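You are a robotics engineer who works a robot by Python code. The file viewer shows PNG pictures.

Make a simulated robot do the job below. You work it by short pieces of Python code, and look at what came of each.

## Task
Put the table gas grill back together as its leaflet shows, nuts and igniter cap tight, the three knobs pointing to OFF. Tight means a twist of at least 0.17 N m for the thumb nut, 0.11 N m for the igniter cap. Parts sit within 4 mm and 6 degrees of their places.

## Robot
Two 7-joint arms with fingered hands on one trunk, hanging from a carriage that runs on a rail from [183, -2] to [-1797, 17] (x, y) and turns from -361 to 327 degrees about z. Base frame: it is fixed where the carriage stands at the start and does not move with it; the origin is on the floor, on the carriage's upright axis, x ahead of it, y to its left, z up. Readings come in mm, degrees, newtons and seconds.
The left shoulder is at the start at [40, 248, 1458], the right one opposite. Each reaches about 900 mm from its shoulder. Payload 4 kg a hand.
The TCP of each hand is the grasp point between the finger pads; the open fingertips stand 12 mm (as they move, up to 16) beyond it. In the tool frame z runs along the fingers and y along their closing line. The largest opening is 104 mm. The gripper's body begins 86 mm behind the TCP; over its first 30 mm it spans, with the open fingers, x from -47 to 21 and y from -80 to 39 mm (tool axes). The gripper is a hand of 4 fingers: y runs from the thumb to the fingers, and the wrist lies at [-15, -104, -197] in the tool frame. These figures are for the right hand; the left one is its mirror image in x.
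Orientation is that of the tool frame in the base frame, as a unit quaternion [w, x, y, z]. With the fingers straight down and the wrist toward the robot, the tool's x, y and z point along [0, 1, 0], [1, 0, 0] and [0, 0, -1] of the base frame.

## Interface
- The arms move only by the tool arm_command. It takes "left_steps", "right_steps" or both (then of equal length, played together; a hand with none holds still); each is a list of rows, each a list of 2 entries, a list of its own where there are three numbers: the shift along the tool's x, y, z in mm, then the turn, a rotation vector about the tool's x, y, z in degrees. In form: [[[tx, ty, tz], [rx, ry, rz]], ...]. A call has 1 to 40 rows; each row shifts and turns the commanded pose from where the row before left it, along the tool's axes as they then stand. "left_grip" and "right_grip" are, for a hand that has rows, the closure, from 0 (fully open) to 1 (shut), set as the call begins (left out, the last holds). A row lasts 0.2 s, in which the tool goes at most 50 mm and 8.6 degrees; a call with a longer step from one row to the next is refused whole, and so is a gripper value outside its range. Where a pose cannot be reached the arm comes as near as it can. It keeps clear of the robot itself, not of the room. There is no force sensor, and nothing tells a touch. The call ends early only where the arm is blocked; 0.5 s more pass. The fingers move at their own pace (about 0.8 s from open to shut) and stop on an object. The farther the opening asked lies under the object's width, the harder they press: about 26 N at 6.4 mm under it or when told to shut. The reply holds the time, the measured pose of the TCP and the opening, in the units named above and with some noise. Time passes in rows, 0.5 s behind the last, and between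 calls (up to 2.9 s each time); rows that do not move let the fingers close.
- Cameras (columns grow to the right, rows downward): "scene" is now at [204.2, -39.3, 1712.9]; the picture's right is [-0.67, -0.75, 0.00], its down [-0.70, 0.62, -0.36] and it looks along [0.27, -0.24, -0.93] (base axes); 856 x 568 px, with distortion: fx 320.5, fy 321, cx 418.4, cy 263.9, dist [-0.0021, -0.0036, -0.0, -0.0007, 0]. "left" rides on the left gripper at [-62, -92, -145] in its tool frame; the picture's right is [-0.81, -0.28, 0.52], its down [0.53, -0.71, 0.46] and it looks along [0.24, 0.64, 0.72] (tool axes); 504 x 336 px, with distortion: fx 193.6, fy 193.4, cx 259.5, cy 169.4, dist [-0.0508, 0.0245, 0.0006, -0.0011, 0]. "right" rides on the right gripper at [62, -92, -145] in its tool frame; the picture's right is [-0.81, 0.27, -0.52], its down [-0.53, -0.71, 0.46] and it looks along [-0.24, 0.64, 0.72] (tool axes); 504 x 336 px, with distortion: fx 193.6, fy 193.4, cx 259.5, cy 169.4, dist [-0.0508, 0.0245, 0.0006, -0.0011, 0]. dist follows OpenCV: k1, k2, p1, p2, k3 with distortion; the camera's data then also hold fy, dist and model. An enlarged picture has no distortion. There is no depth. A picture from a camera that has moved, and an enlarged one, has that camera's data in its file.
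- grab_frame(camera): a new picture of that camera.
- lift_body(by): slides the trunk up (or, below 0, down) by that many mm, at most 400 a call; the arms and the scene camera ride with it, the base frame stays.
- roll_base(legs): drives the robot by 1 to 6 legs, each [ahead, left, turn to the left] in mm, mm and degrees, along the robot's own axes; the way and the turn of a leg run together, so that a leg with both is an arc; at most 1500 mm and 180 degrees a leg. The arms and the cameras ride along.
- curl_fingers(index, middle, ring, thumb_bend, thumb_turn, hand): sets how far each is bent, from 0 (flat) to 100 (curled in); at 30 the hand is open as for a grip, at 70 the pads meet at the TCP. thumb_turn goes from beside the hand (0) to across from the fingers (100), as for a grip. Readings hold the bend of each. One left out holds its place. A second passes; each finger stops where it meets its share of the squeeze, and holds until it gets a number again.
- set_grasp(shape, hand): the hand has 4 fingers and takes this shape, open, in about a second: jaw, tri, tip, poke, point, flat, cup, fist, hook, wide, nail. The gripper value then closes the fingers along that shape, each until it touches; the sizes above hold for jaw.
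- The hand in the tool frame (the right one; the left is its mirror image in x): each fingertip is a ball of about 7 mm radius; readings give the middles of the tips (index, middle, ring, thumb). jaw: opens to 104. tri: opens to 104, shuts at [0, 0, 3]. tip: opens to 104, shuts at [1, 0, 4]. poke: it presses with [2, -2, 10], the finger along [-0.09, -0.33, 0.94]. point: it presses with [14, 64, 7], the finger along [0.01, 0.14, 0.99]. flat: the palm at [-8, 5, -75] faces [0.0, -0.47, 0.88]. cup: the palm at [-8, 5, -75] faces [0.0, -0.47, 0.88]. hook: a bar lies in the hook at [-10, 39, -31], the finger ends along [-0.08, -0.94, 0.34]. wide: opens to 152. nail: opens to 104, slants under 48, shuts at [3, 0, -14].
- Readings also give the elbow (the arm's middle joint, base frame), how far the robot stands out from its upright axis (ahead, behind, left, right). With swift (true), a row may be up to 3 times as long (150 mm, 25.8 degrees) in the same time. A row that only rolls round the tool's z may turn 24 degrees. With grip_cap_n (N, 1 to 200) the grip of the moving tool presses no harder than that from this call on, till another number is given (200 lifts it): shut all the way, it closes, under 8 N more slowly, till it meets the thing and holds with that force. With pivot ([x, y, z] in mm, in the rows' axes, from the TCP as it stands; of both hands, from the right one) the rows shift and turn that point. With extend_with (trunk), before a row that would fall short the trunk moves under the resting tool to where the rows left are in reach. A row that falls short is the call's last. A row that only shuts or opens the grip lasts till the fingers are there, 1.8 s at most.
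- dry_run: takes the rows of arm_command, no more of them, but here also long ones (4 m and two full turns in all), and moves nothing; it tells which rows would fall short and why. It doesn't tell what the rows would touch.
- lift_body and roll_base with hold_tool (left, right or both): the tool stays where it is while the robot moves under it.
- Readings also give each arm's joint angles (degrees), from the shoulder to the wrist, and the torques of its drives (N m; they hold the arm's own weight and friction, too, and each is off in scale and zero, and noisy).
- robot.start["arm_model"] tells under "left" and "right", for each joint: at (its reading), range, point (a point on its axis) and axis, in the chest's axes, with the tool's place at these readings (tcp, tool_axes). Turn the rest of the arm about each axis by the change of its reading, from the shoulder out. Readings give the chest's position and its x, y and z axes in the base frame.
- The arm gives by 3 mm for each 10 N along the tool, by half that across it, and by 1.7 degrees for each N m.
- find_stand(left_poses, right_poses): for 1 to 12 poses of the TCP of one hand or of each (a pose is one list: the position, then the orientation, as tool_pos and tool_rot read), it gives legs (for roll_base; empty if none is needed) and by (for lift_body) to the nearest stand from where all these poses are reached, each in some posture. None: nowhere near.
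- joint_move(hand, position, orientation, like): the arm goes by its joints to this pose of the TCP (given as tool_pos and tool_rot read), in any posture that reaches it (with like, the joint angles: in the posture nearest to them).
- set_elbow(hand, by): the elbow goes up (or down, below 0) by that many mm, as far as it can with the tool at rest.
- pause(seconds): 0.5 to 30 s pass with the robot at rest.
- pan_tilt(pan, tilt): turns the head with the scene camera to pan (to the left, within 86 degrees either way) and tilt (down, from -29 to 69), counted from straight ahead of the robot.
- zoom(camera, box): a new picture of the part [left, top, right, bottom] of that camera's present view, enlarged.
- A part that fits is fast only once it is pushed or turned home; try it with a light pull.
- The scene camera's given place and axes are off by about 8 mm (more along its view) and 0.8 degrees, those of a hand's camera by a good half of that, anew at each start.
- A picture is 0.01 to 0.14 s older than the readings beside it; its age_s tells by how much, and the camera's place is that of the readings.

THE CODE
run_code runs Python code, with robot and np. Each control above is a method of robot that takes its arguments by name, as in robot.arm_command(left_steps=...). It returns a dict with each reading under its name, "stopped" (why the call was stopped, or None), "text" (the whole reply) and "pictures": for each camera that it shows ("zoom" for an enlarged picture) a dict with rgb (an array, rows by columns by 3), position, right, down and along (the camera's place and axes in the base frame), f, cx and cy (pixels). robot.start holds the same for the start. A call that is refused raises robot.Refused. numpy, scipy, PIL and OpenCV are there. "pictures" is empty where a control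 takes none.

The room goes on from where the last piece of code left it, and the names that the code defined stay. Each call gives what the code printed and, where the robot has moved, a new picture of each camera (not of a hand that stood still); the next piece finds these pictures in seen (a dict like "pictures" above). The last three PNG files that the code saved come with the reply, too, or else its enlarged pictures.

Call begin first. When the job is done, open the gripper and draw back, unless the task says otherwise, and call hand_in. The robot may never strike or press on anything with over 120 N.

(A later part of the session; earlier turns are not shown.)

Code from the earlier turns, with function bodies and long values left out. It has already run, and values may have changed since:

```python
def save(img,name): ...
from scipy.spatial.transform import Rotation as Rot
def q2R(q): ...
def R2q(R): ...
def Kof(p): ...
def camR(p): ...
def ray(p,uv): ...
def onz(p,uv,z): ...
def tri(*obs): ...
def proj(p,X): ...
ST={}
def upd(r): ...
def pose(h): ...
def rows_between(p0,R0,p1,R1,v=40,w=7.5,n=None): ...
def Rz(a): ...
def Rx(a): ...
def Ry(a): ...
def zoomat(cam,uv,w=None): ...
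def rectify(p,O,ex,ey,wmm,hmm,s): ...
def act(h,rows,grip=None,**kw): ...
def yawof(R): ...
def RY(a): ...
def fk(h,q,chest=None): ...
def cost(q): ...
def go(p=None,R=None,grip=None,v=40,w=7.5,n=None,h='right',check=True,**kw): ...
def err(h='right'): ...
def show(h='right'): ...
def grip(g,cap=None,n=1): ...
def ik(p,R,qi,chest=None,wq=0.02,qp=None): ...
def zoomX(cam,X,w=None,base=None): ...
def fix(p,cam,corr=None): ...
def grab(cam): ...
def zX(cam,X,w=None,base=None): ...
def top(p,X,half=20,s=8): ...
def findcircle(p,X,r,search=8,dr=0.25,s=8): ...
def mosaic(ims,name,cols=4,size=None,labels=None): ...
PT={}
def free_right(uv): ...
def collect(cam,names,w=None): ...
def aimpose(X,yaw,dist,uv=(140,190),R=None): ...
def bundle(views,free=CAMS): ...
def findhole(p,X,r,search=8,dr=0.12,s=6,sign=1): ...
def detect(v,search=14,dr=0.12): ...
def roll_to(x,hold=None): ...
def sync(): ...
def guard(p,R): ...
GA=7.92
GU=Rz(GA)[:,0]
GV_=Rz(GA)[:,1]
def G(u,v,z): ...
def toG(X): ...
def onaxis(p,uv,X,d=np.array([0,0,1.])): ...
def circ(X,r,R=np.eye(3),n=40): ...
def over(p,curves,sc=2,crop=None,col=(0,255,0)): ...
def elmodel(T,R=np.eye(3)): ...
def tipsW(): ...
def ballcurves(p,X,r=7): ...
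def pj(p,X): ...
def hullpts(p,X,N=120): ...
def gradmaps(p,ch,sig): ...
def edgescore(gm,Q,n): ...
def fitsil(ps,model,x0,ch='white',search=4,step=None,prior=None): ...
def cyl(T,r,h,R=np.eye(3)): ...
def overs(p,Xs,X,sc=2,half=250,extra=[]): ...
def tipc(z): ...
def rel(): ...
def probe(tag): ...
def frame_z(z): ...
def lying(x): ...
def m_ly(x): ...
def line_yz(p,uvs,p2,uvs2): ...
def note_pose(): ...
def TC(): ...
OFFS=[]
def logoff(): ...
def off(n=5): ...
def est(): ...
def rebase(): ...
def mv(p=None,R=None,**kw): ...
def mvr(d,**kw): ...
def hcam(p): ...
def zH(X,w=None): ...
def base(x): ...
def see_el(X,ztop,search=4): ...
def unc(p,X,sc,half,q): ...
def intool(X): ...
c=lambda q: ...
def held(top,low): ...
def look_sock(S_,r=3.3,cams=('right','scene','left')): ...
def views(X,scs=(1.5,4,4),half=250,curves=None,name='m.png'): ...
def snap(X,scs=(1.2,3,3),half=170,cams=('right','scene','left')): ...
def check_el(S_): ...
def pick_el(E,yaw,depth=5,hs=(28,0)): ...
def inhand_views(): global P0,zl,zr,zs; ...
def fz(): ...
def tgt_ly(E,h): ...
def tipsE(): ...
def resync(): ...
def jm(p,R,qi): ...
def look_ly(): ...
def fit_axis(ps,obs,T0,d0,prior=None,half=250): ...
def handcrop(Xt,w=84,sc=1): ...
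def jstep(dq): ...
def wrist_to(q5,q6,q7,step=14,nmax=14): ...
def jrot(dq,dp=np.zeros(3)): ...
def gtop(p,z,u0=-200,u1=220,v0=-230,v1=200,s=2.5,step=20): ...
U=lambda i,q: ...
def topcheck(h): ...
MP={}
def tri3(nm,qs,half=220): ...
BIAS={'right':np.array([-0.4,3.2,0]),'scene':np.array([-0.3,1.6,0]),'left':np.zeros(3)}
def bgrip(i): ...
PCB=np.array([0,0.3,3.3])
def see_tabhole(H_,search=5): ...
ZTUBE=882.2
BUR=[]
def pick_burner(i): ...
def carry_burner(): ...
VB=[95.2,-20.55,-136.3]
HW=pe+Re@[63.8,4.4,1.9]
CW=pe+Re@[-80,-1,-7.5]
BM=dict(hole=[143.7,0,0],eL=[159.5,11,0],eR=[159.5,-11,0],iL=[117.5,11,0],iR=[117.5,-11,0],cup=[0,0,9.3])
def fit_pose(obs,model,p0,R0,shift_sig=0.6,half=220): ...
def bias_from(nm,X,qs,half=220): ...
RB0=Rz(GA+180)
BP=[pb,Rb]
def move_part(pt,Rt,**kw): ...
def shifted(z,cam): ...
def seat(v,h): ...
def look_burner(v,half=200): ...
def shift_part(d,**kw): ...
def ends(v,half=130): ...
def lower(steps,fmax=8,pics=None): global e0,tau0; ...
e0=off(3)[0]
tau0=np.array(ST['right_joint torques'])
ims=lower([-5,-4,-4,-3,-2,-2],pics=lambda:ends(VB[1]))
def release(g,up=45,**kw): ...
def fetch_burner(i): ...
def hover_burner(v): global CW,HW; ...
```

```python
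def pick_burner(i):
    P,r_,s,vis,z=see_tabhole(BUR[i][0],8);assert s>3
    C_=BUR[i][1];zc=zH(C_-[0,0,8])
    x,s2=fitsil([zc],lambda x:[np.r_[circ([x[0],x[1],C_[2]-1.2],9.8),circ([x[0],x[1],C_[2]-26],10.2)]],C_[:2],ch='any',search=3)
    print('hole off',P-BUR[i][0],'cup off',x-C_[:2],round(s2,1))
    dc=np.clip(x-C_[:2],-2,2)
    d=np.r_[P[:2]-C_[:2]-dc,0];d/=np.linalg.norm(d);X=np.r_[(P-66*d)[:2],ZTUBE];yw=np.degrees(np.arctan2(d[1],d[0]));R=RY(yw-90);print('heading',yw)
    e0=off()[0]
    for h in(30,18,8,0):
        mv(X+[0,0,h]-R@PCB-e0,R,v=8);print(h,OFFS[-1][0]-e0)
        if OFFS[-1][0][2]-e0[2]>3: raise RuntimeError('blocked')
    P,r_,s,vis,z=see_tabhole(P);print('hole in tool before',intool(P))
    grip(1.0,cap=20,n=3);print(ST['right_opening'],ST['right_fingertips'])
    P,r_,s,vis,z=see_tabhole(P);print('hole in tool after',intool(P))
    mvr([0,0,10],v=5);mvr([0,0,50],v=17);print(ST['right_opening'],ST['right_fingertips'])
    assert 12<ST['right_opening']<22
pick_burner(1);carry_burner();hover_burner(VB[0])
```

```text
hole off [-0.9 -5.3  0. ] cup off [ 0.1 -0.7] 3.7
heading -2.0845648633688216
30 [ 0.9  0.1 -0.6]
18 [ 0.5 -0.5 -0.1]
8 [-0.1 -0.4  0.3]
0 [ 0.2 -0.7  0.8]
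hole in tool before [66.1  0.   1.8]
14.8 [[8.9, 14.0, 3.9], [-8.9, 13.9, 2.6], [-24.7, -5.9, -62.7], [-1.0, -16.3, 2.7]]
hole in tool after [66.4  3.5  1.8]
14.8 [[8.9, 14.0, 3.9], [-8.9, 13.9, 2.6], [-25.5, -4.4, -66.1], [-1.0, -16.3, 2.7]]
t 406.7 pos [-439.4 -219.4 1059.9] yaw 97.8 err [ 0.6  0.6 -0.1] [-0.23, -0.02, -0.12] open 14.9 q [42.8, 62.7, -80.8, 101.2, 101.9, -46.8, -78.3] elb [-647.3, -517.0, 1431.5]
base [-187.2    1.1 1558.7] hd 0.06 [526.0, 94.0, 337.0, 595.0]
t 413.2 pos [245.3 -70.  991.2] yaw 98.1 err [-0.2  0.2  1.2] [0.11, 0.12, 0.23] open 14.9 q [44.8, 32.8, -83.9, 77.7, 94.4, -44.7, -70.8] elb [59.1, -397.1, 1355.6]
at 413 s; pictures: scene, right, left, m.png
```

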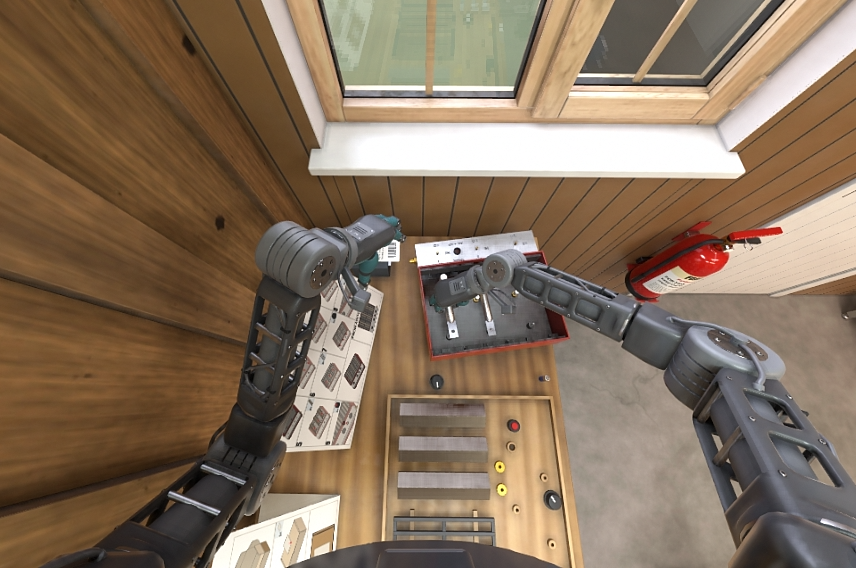

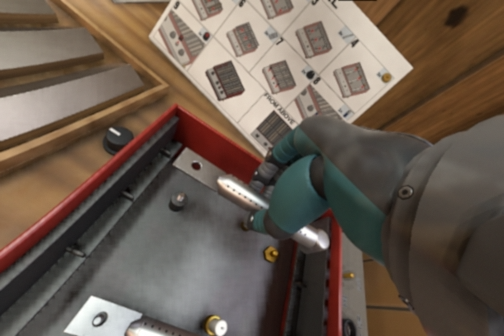

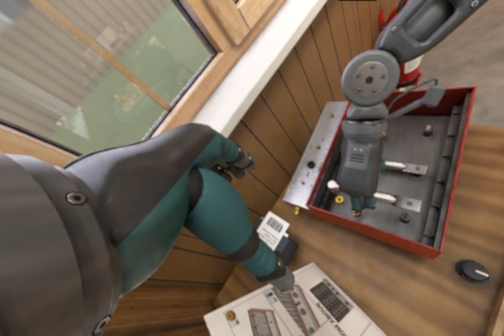

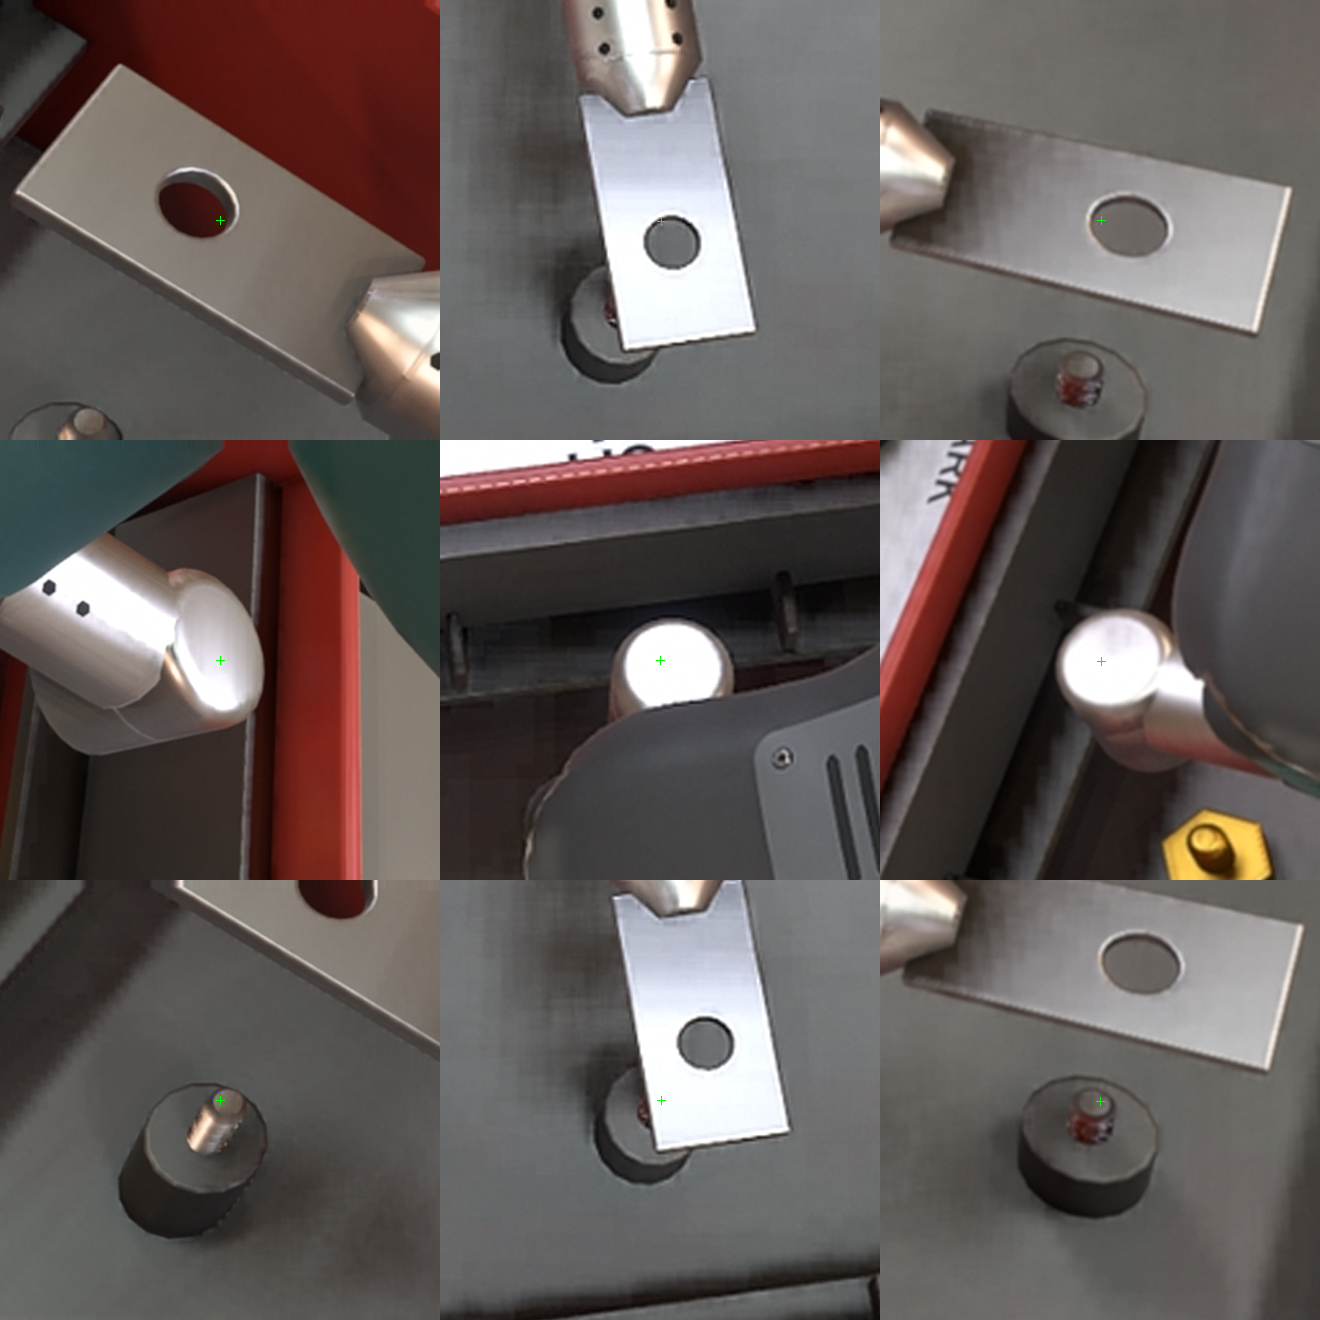

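```python
def scene_bias():
    z=zX('scene',PT['s3']+[0,0,20]);x,s=fitsil([z],lambda x:[circ([x[0],x[1],925],5.8)],PT['s3'][:2],search=3);print('scene bias',x-PT['s3'][:2],s);return np.r_[x-PT['s3'][:2],0]
bias_from('S',G(-95.8,VB[0],930.4),[(227,221),(220,220),(213,221)]);BIAS['scene']=scene_bias()
obs=[('H','right','hole',(197,203)),('H','right','eR',(121,66)),('H','right','eL',(16,192)),('H','right','iL',(350,395)),('H','right','iR',(424,261)),
('H','scene','hole',(232,242)),('H','scene','eR',(184,349)),('H','scene','eL',(315,331)),('H','scene','iR',(141,96)),('H','scene','iL',(267,77)),
('H','left','hole',(249,224)),('H','left','eR',(376,331)),('H','left','eL',(411,187)),('H','left','iL',(48,110)),('H','left','iR',(11,240)),
('C','right','cup',(219,205)),('C','scene','cup',(232,225)),('C','left','cup',(232,218))]
pb,Rb=fit_pose(obs,BM,CW-[0,0,9],RB0)
print('cup',toG(pb),'hole',toG(pb+Rb@BM['hole']),'rpy',np.degrees(Rot.from_matrix(RB0.T@Rb).as_rotvec()))
BP[:]=[pb,Rb]
move_part(seat(VB[0],55),RB0,v=10,w=2);move_part(seat(VB[0],20),RB0,v=10)
o=look_burner(VB[0])
```

```text
{'right': array([0.8, 0.5]), 'scene': array([0.1, 0.1]), 'left': array([0.8, 0.5])}
scene bias [-3.2  2.7] 3.8894619841201403
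res max 3.9 shifts [-1.3  1.8 -0.1  2.3 -2.2  0.6 -1.   0.4 -0.5]
cup [ 46.6  94.  987.9] hole [-97.   93.3 993.1] rpy [ 1.6 -2.1  0.3]
H right [-1.7  2.4] s 5.5 | H scene [ 2.1 -2.6] s 7.7 | H left [-1.5  0.4] s 5.8 | 
  -> H [ -0.8  -0.3 942.4] [1.1 2.7 2. ] s+l [  0.2  -1.5 937.1]
C right [-3.2  1.6] s 3.9 | C scene [ 0.8 -1.3] s 4.4 | C left [-2.7  3.1] s 4.7 | 
  -> C [ -1.    1.2 947. ] [1.5 3.3 1.8] s+l [  5.5  -3.5 928.3]
at 416 s; pictures: scene, right, m.png
```

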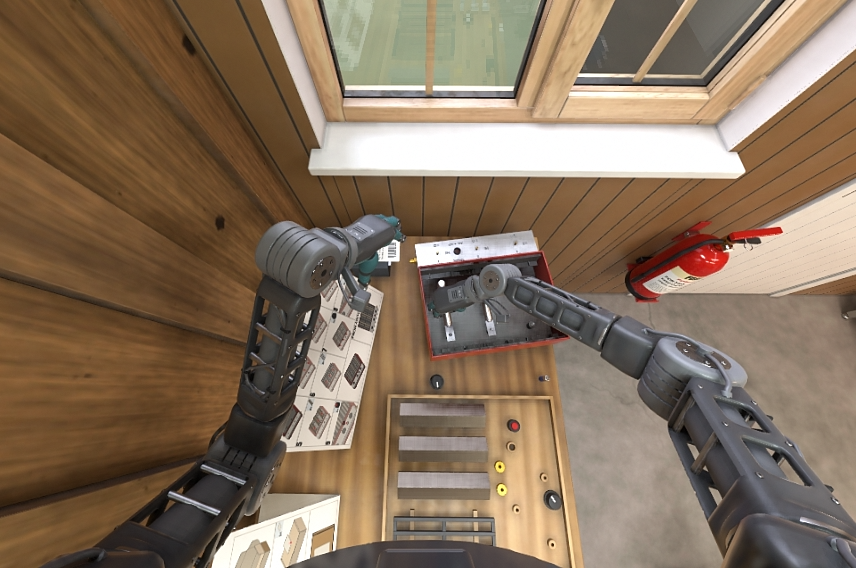

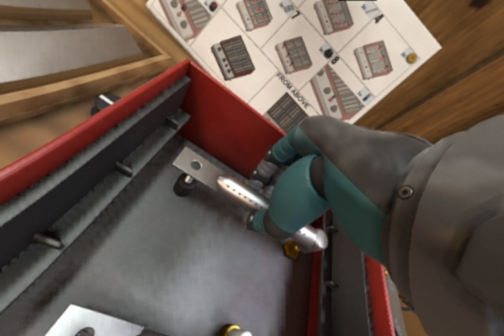

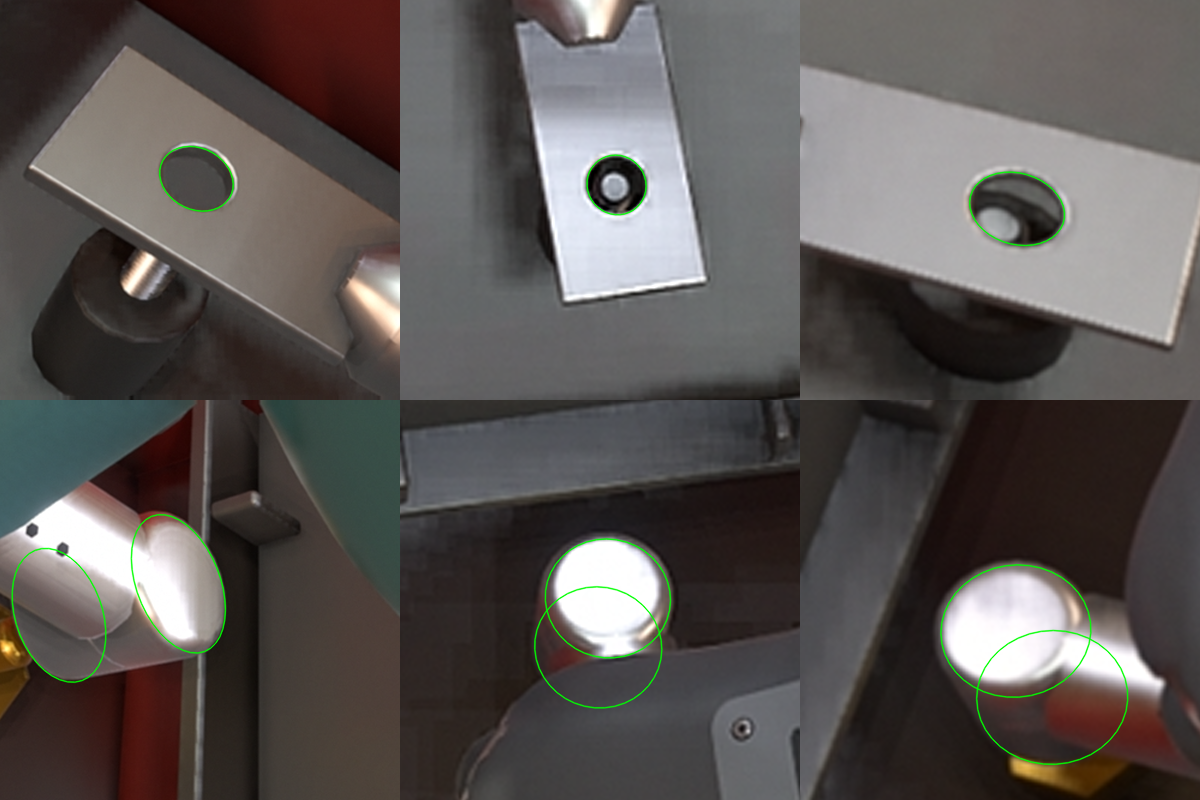

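```python
z,Xc,sc=MP['H','scene'];X=G(-95.8,VB[0],930.4);BIAS['scene']=BIAS['scene']+onz(z,unc(z,Xc,sc,200,(214.5,186)),X[2])-X;print(BIAS)
def look_burner(v,half=200):
    pb,Rb=BP;HW=pb+Rb@BM['hole'];CW=pb+Rb@BM['cup'];ims=[];out={}
    for nm,X in(('H',HW),('C',CW)):
        obs=[]
        for cam,sc in(('right',1.2),('scene',3),('left',3)):
            z=shifted(zH(X) if cam=='right' else zX(cam,X),cam);MP[nm,cam]=(z,X,sc)
            if nm=='H': P,r_,s,_=findcircle(z,X,4.3,4,.06);cur=[circ(P,r_)]
            elif cam=='right':
                x,s=fitsil([z],lambda x:[np.r_[circ([x[0],x[1],X[2]-1.2],9.8),circ([x[0],x[1],X[2]-26],10.2)]],X[:2],ch='any',search=3);P=np.r_[x,X[2]];cur=[circ(P-[0,0,1.2],9.8),circ(P-[0,0,26],10.2)]
            else: P,r_,s,_=findhole(z,X,8.2,4,.08,sign=-1);cur=[circ(P,r_)]
            print(nm,cam,(toG(P)-toG(X))[:2],'s %.1f'%s,end=' | ');obs.append((z,proj(z,P)))
            ims.append(over(z,cur,sc,(X,half)))
        X3,e=tri(*obs);out[nm]=toG(X3)-[-95.8 if nm=='H' else 47.6,v,0];print('\n  ->',nm,out[nm],e)
    mosaic(ims,'m.png',3);return out
o=look_burner(VB[0])
```

```text
{'right': array([0.8, 0.5, 0. ]), 'scene': array([ 0.2, -0.1,  0. ]), 'left': array([0.8, 0.5, 0. ])}
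H right [-1.7  2.4] s 5.5 | H scene [-0.9  0.7] s 7.7 | H left [-1.5  0.4] s 5.8 | 
  -> H [ -1.6   1.  940.8] [0.2 0.2 0.1]
C right [-3.2  1.6] s 4.0 | C scene [-0.6  2. ] s 3.2 | C left [-1.2  3.3] s 2.6 | 
  -> C [ -0.4   2.5 946.1] [0.7 0.9 0.2]
at 416 s; pictures: m.png
```

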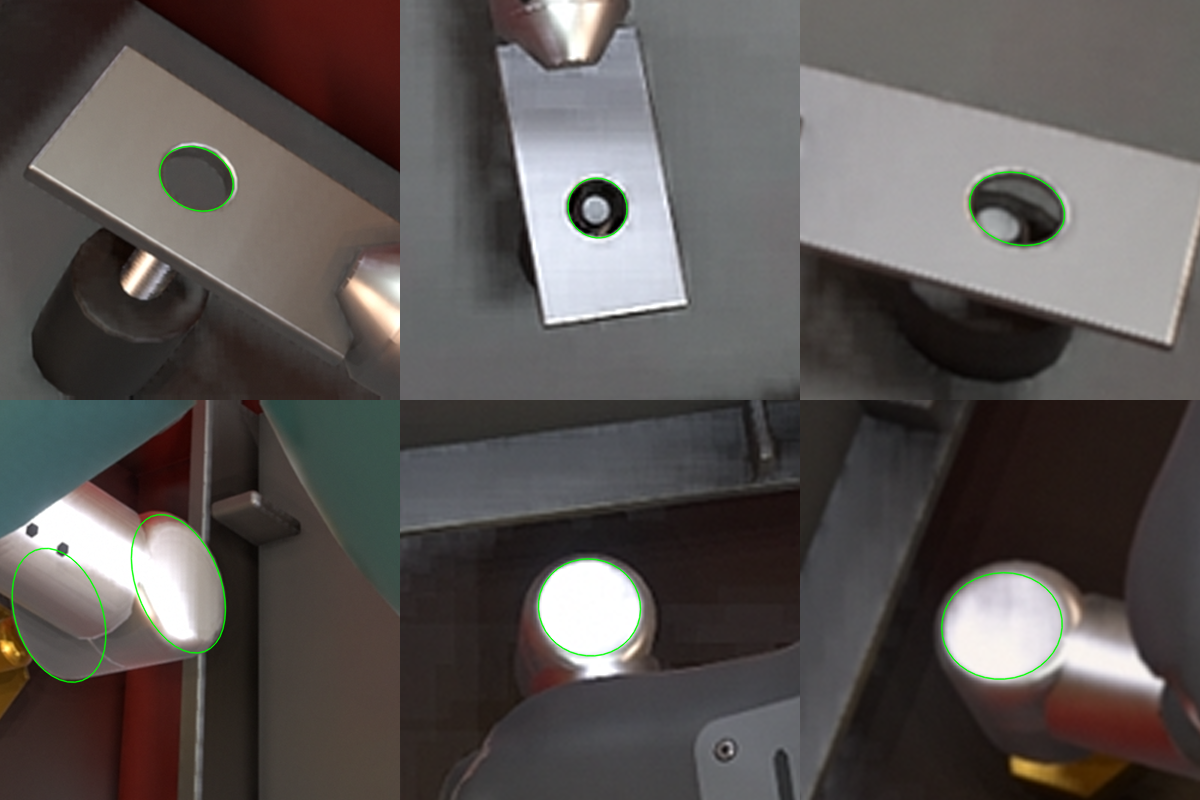

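```python
def update_BP(o,v):
    H_=G(o['H'][0]-95.8,o['H'][1]+v,o['H'][2]);C_=G(o['C'][0]+47.6,o['C'][1]+v,o['C'][2]-8.8)
    x=(H_-C_)/np.linalg.norm(H_-C_);y=np.cross([0,0,1],x);y/=np.linalg.norm(y);Rb=np.array([x,y,np.cross(x,y)]).T
    BP[:]=[(H_+C_)/2-x*143.7/2,Rb]
update_BP(o,VB[0]);move_part(seat(VB[0],17),RB0,v=5)
o=look_burner(VB[0])
assert np.abs(o['H'][:2]).max()<1.6 and np.abs(o['C'][:2]).max()<1.8
update_BP(o,VB[0]);move_part(seat(VB[0],15),RB0,v=5);e0=off(3)[0];tau0=np.array(ST['right_joint torques'])
ims=lower([-4,-4,-4,-3,-2,-1.5,-1.5],fmax=8,pics=lambda:ends(VB[0]))
mosaic(ims[-12:],'m.png',4)
```

```text
H right [-0.5  0.7] s 5.4 | H scene [-0.1  0.1] s 7.5 | H left [-0.2  0.3] s 5.7 | 
  -> H [ -0.4   0.3 936.2] [0.2 0.2 0.2]
C right [ 0.  -0.2] s 3.9 | C scene [ 0.8 -1.6] s 3.2 | C left [ 0.4 -0.4] s 2.7 | 
  -> C [  0.5  -0.7 945.1] [0.6 0.9 0.4]
z 929.6 [-0.9 -1.1 -1.6] F [ 0.4  0.2 -0.2] 15.4
z 925.6 [-0.3 -1.6 -0.5] F [-0.1 -0.9  1.9] 15.4
z 921.6 [-0.1 -1.1 -0.7] F [ 0.3 -1.   2.2] 15.3
z 918.6 [-0.2 -1.  -0.2] F [-0.1 -0.1  3.4] 15.4
z 916.6 [-0.1 -0.9  1.5] F [-1.5 -1.1  7.1] 15.4
z 915.1 [-0.  -1.6  1.5] F [-3.  -2.3 11.1] 15.5
at 421 s; pictures: scene, right, m.png
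```

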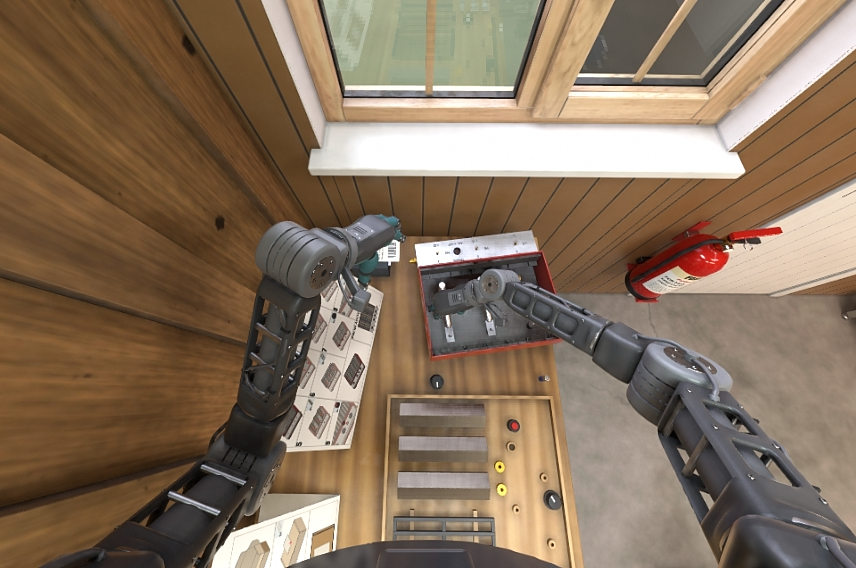

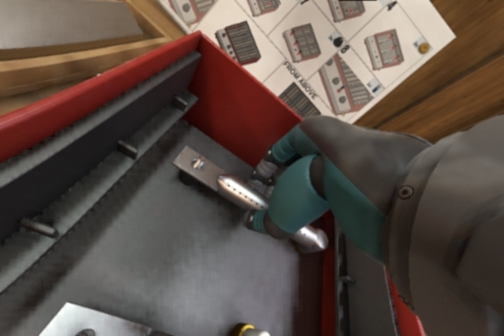

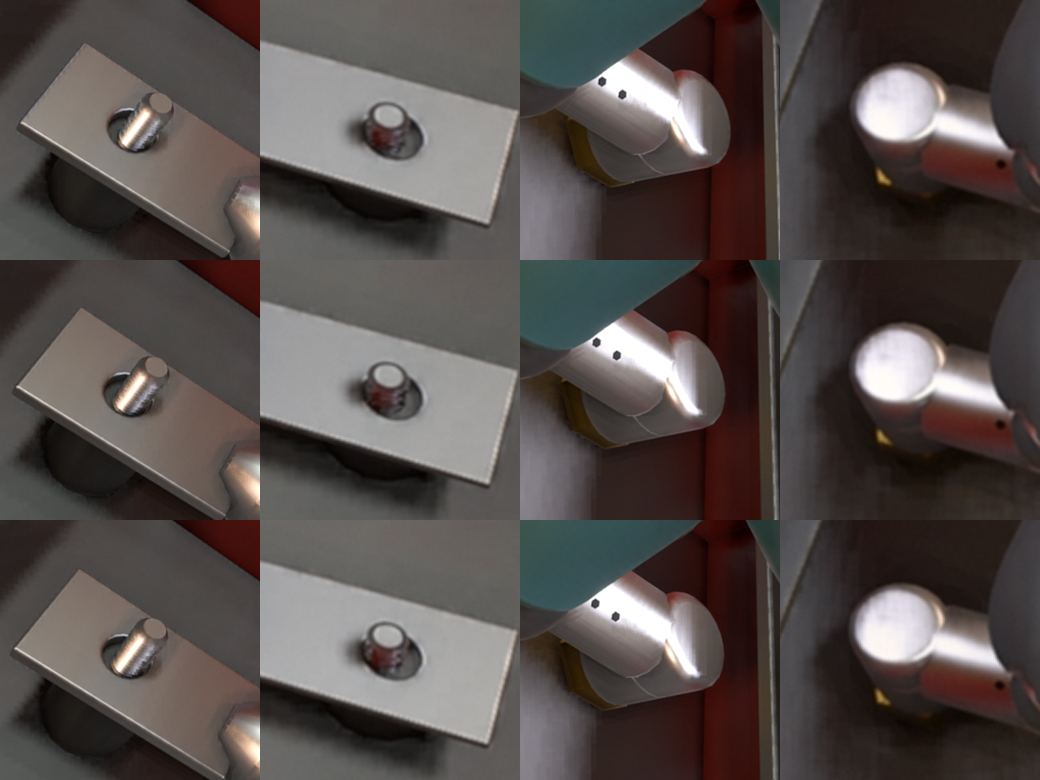

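```python
release(0.72);mvr([0,-60,90],v=30)
BP[:]=[seat(VB[0],0),RB0];o=look_burner(VB[0]);import shutil;shutil.copy('m.png','a.png')
mv([200,-260,1070],RY(40));mv([160,-260,1060],RY(-30))
base(-810)
z=zX('scene',[-520,-290,880]);save(top(z,[-520,-290,883],100,3),'m.png')
X,hd_=bgrip(2);R=RY(-90.35);grip(0.75,n=2)
mv(X+[0,0,120]-R@PCB,R);mv(X+[0,0,70]-R@PCB,R,v=20);mv(X+[0,0,35]-R@PCB,R,v=15);show();print(ST['right_fingertips'])
P,r_,s,vis,z=see_tabhole(BUR[2][0],8);print(P-BUR[2][0],s)
```

```text
H right [ 0.3 -0. ] s 4.1 | H scene [-0.9 -0.3] s 6.0 | H left [-0.9 -0.2] s 4.2 | 
  -> H [ -0.7  -0.2 918.7] [0.8 0.4 0.4]
C right [-5.4  4.1] s 1.6 | C scene [-0.2 -1.1] s 3.0 | C left [-1.8 -0.1] s 2.7 | 
  -> C [ -3.9   1.  932.1] [3.6 2.9 1. ]
base [-808.8    7.2 1559.2] hd 0.49 [526.0, 94.0, 338.0, 583.0]
t 440.0 pos [-512.5 -308.6  920.4] yaw -90.0 err [-0.7 -1.3 -0.1] [0.11, 0.11, 0.35] open 26.0 q [-5.5, 33.8, -42.9, 94.6, -5.1, -93.9, 136.0] elb [-769.9, -404.1, 1276.2]
[[9.3, 20.7, 4.1], [-9.5, 20.0, 3.9], [-25.4, -7.2, -55.7], [0.4, -21.2, 2.9]]
[-2.9 -6.   0. ] 2.495598457468476
at 440 s; pictures: scene, right, left, a.png, m.png
```

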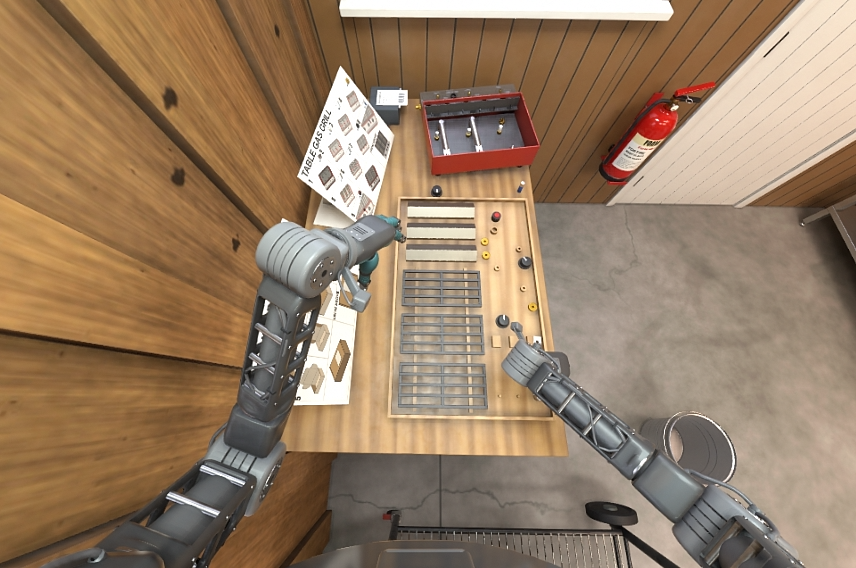

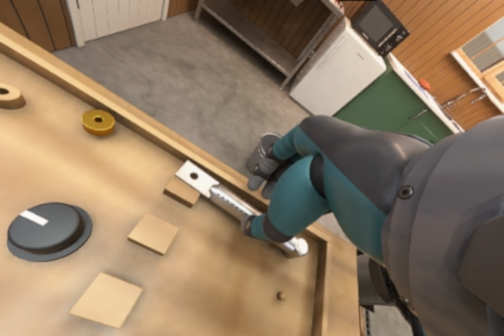

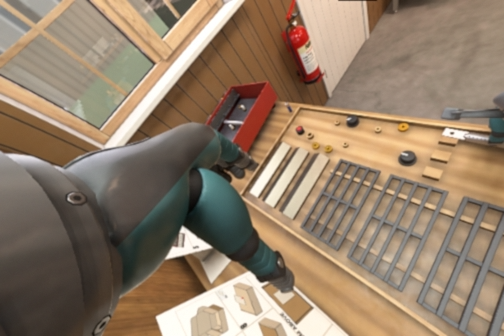

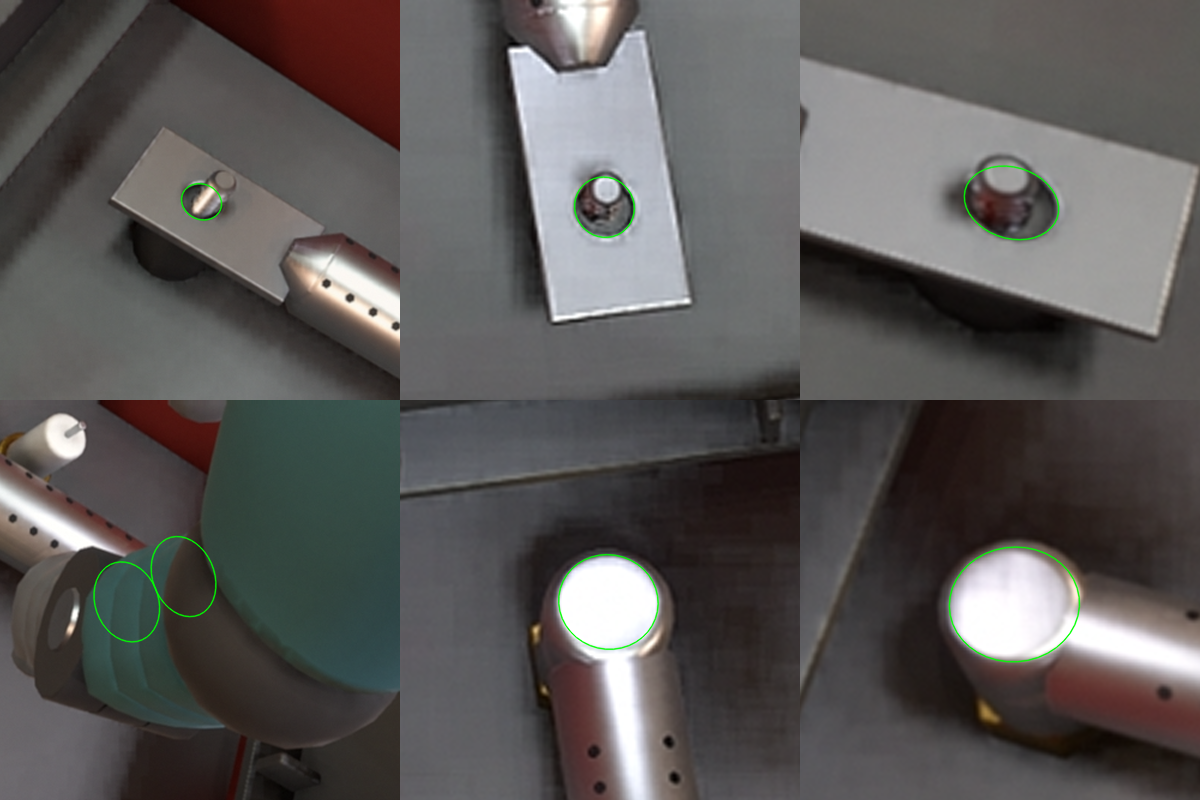

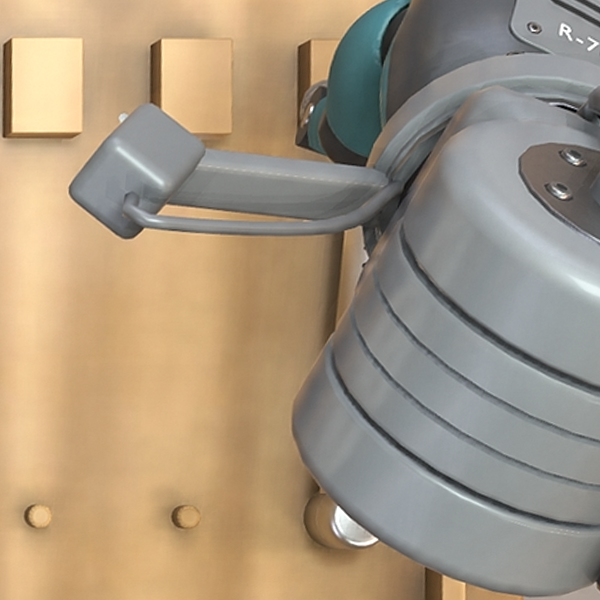

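```python
P,r_,s,vis,z=see_tabhole(BUR[2][0]+[0,-10,0],8);print(P-BUR[2][0],s)
zt=zH([-500,-320,884],170);tw=tipsE()
im=over(zt,[[P,BUR[2][1]*[1,1,0]+[0,0,883.6]],[[-600,-339.5,885],[-400,-339.5,885]],[[-600,-347.5,885],[-400,-347.5,885]]],2.5);save(im,'m.png')
```

```text
[ -0.4 -13.5   0. ] 6.883280968945961
at 440 s; pictures: m.png
```

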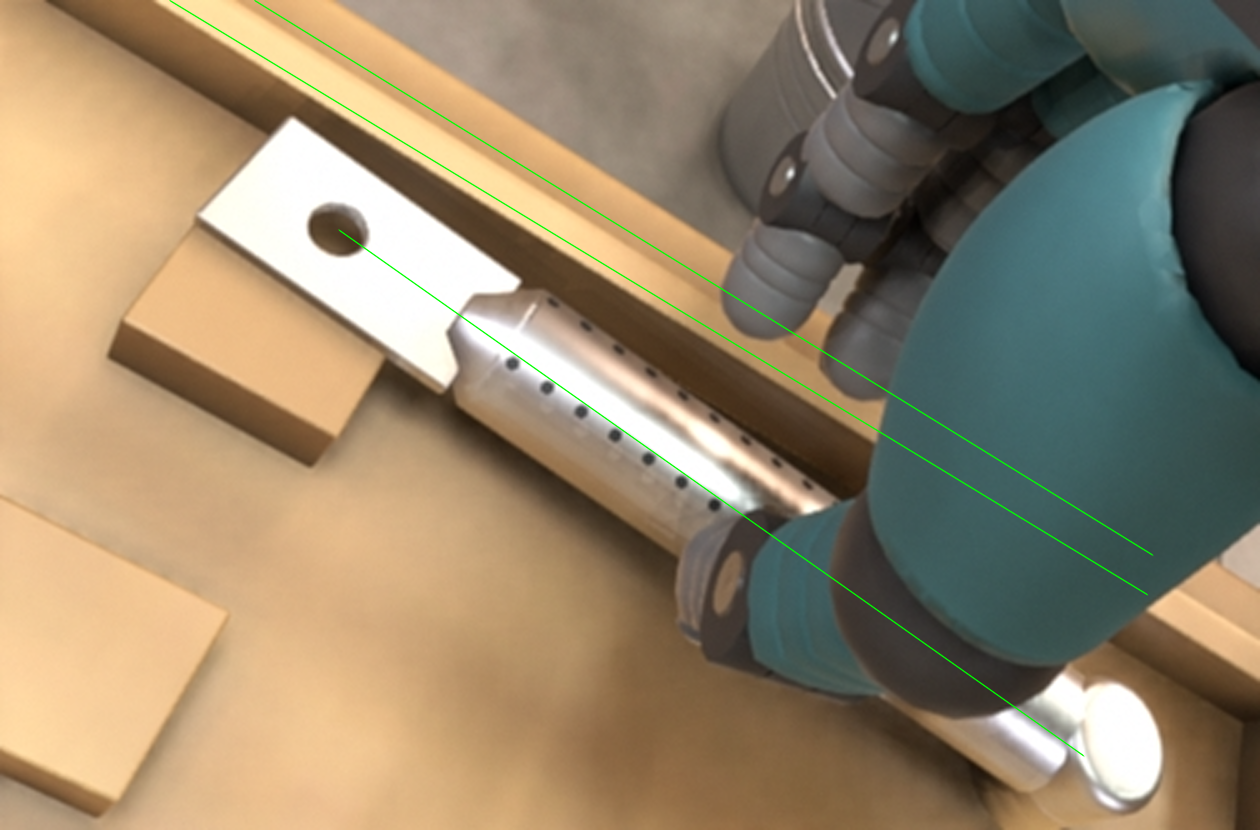

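```python
e0=off()[0];R=RY(-92);tau0=np.array(ST['right_joint torques'])
for z_ in(910,901,895.7):
    mv(np.array([-512,-310.5,z_])-e0,R,v=6);print(OFFS[-1][0]-e0,fz())
mvr([0,13.5,0],v=3);print(OFFS[-1][0]-e0,fz())
mvr([0,-3,0],v=3);mvr([0,0,24],v=8)
P,r_,s,vis,z=see_tabhole(BUR[2][0]+[0,3,0],9);print(P-BUR[2][0],s)
```

```text
[-0.3  0.3  0.1] [-0.3  0.3  1.2]
[0.4 0.5 0.4] [-0.1 -0.2  1.5]
[ 0.1 -0.1 -0.4] [ 0.  -0.4 -0.3]
[ 0.6 -0.3  0.4] [ 0.7 -1.5 -1.4]
[-0.8  6.   0. ] 7.043594233712099
at 445 s; pictures: scene, right, 1512_zoom.png
```

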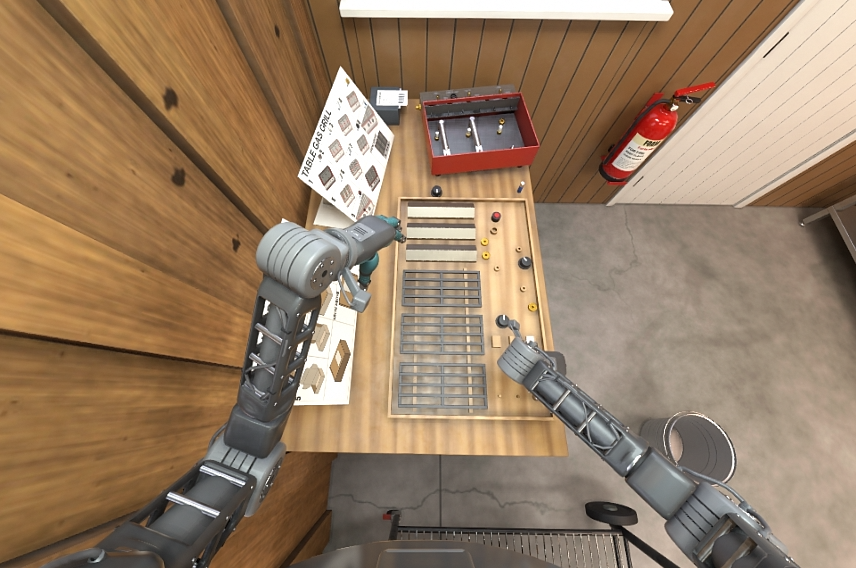

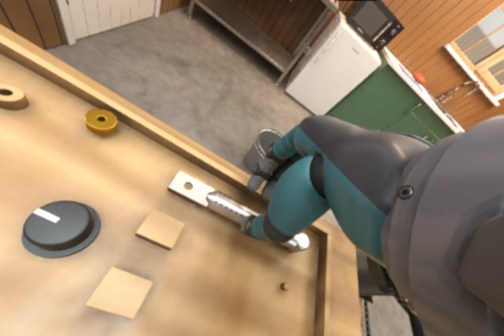

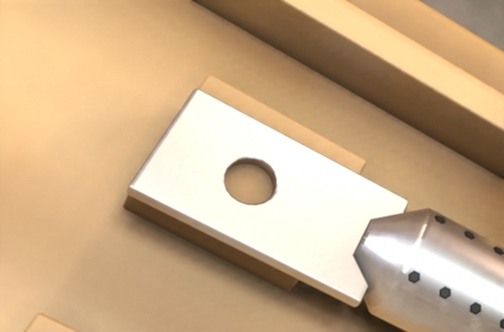

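```python
PCB=np.array([0,1.3,3.3])
pick_burner(2);carry_burner();hover_burner(VB[2])
```

```text
hole off [-0.8  6.   0. ] cup off [-0.2  2.6] 3.8
heading 1.1574871300326521
30 [ 0.3 -0.4 -0.1]
18 [ 0.2 -0.5  0.1]
8 [ 0.2 -0.1  1. ]
0 [-0.4 -0.2  0.9]
hole in tool before [66.   1.7  2.2]
14.9 [[8.4, 13.9, 3.5], [-8.5, 14.6, 3.2], [-24.5, -5.6, -62.9], [-0.6, -15.6, 2.6]]
hole in tool after [66.   1.3  2.2]
14.7 [[9.8, 13.9, 3.9], [-8.5, 14.6, 3.2], [-24.8, -5.1, -64.8], [-1.2, -16.0, 1.9]]
t 459.0 pos [-440.9 -220.3 1059.7] yaw 98.4 err [-0.9 -0.3 -0.3] [0.24, -0.21, 0.46] open 14.5 q [43.6, 63.6, -82.6, 102.0, 103.1, -45.7, -79.5] elb [-644.9, -515.6, 1438.2]
base [-167.8    2.2 1558.3] hd 0.79 [526.0, 94.0, 338.0, 596.0]
t 464.8 pos [ 278.4 -298.3  988.7] yaw 98.0 err [ 1.   1.2 -1.3] [0.0, 0.0, 0.1] open 14.2 q [41.9, 51.3, -78.2, 69.3, 115.5, -54.9, -103.1] elb [33.4, -480.2, 1395.6]
at 465 s; pictures: scene, right, left, m.png
```

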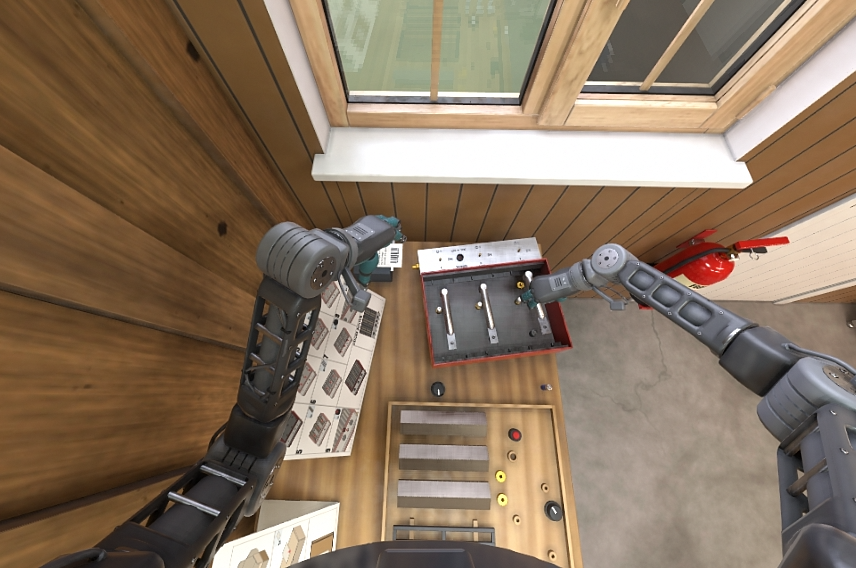

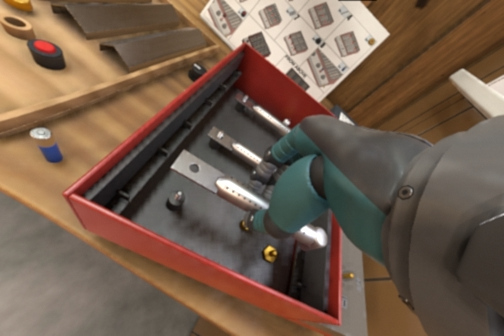

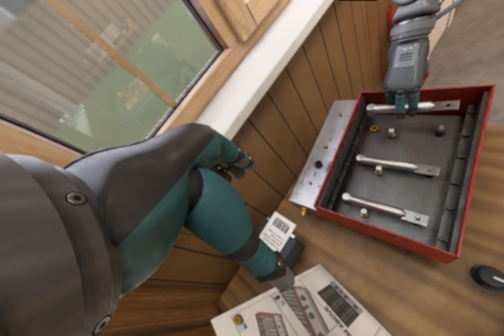

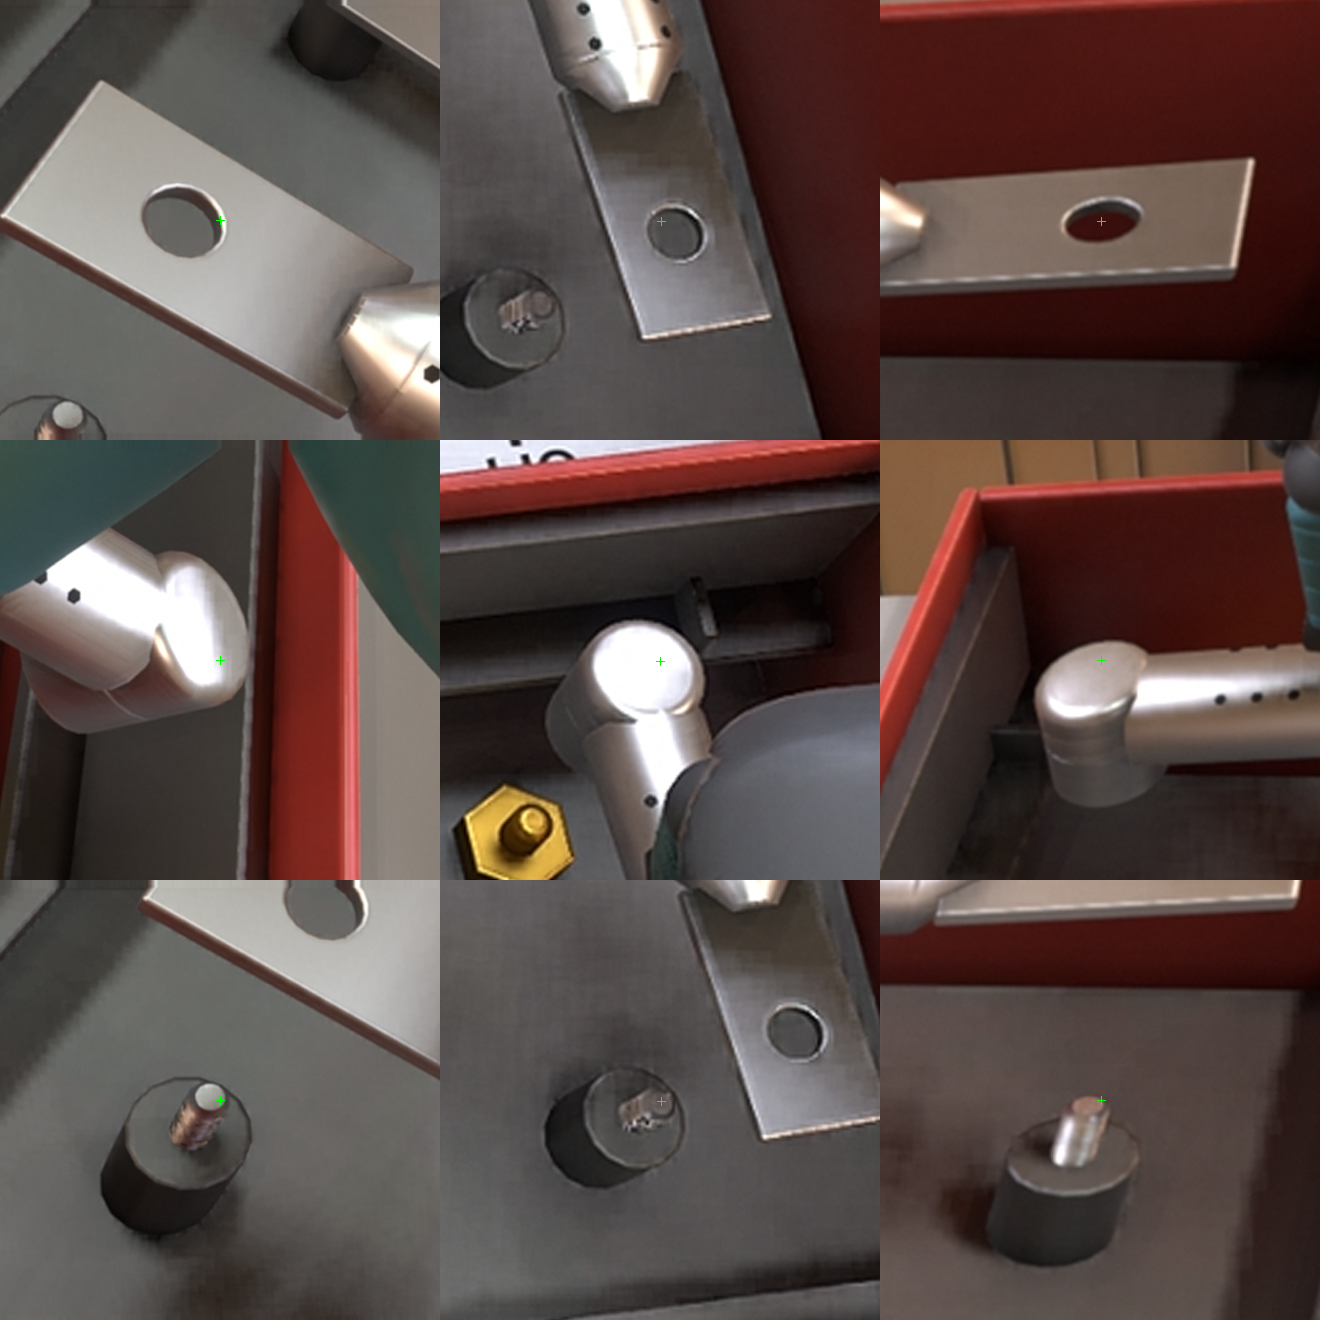

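```python
v=VB[2]
bias_from('S',G(-95.8,v,930.4),[(210,216),(221,224),(210,225)])
obs=[('H','right','hole',(184,220)),('H','right','eR',(102,82)),('H','right','eL',(2,215)),('H','right','iL',(345,408)),('H','right','iR',(412,270)),
('H','scene','hole',(237,231)),('H','scene','eR',(203,337)),('H','scene','eL',(330,317)),('H','scene','iR',(124,92)),
('H','left','hole',(222,219)),('H','left','eR',(354,268)),('H','left','eL',(373,160)),('H','left','iL',(18,184)),
('C','right','cup',(206,188)),('C','scene','cup',(203,226)),('C','left','cup',(213,234))]
pb,Rb=fit_pose(obs,BM,CW-[0,0,9],RB0)
print('cup',toG(pb),'hole',toG(pb+Rb@BM['hole']),'rpy',np.degrees(Rot.from_matrix(RB0.T@Rb).as_rotvec()))
BP[:]=[pb,Rb]
move_part(seat(v,55),RB0,v=10,w=2);tau0=np.array(ST['right_joint torques']);move_part(seat(v,20),RB0,v=10);print(fz())
o=look_burner(v)
```

```text
{'right': array([-1.4, -0.4]), 'scene': array([-0.5,  0. ]), 'left': array([1.1, 1.3])}
res max 2.0 shifts [-0.4  0.9 -0.4  0.3 -0.5  0.2  0.2 -0.4  0.2]
cup [  48.2 -131.9  983.9] hole [ -95.2 -137.6  990.5] rpy [ 1.2 -2.6  2.3]
[ 0.5 -0.1  0.7]
H right [0.2 0.7] s 6.3 | H scene [-1.1 -1. ] s 5.2 | H left [-1.2 -2.2] s 5.0 | 
  -> H [ -0.9  -0.5 940.4] [0.9 0.6 0.4]
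C right [-0.2  0.7] s 3.5 | C scene [-1.6 -0.1] s 2.7 | C left [-1.3  0.3] s 2.1 | 
  -> C [ -1.2   0.2 948.4] [0.5 0.4 0.4]
at 467 s; pictures: scene, right, m.png
```

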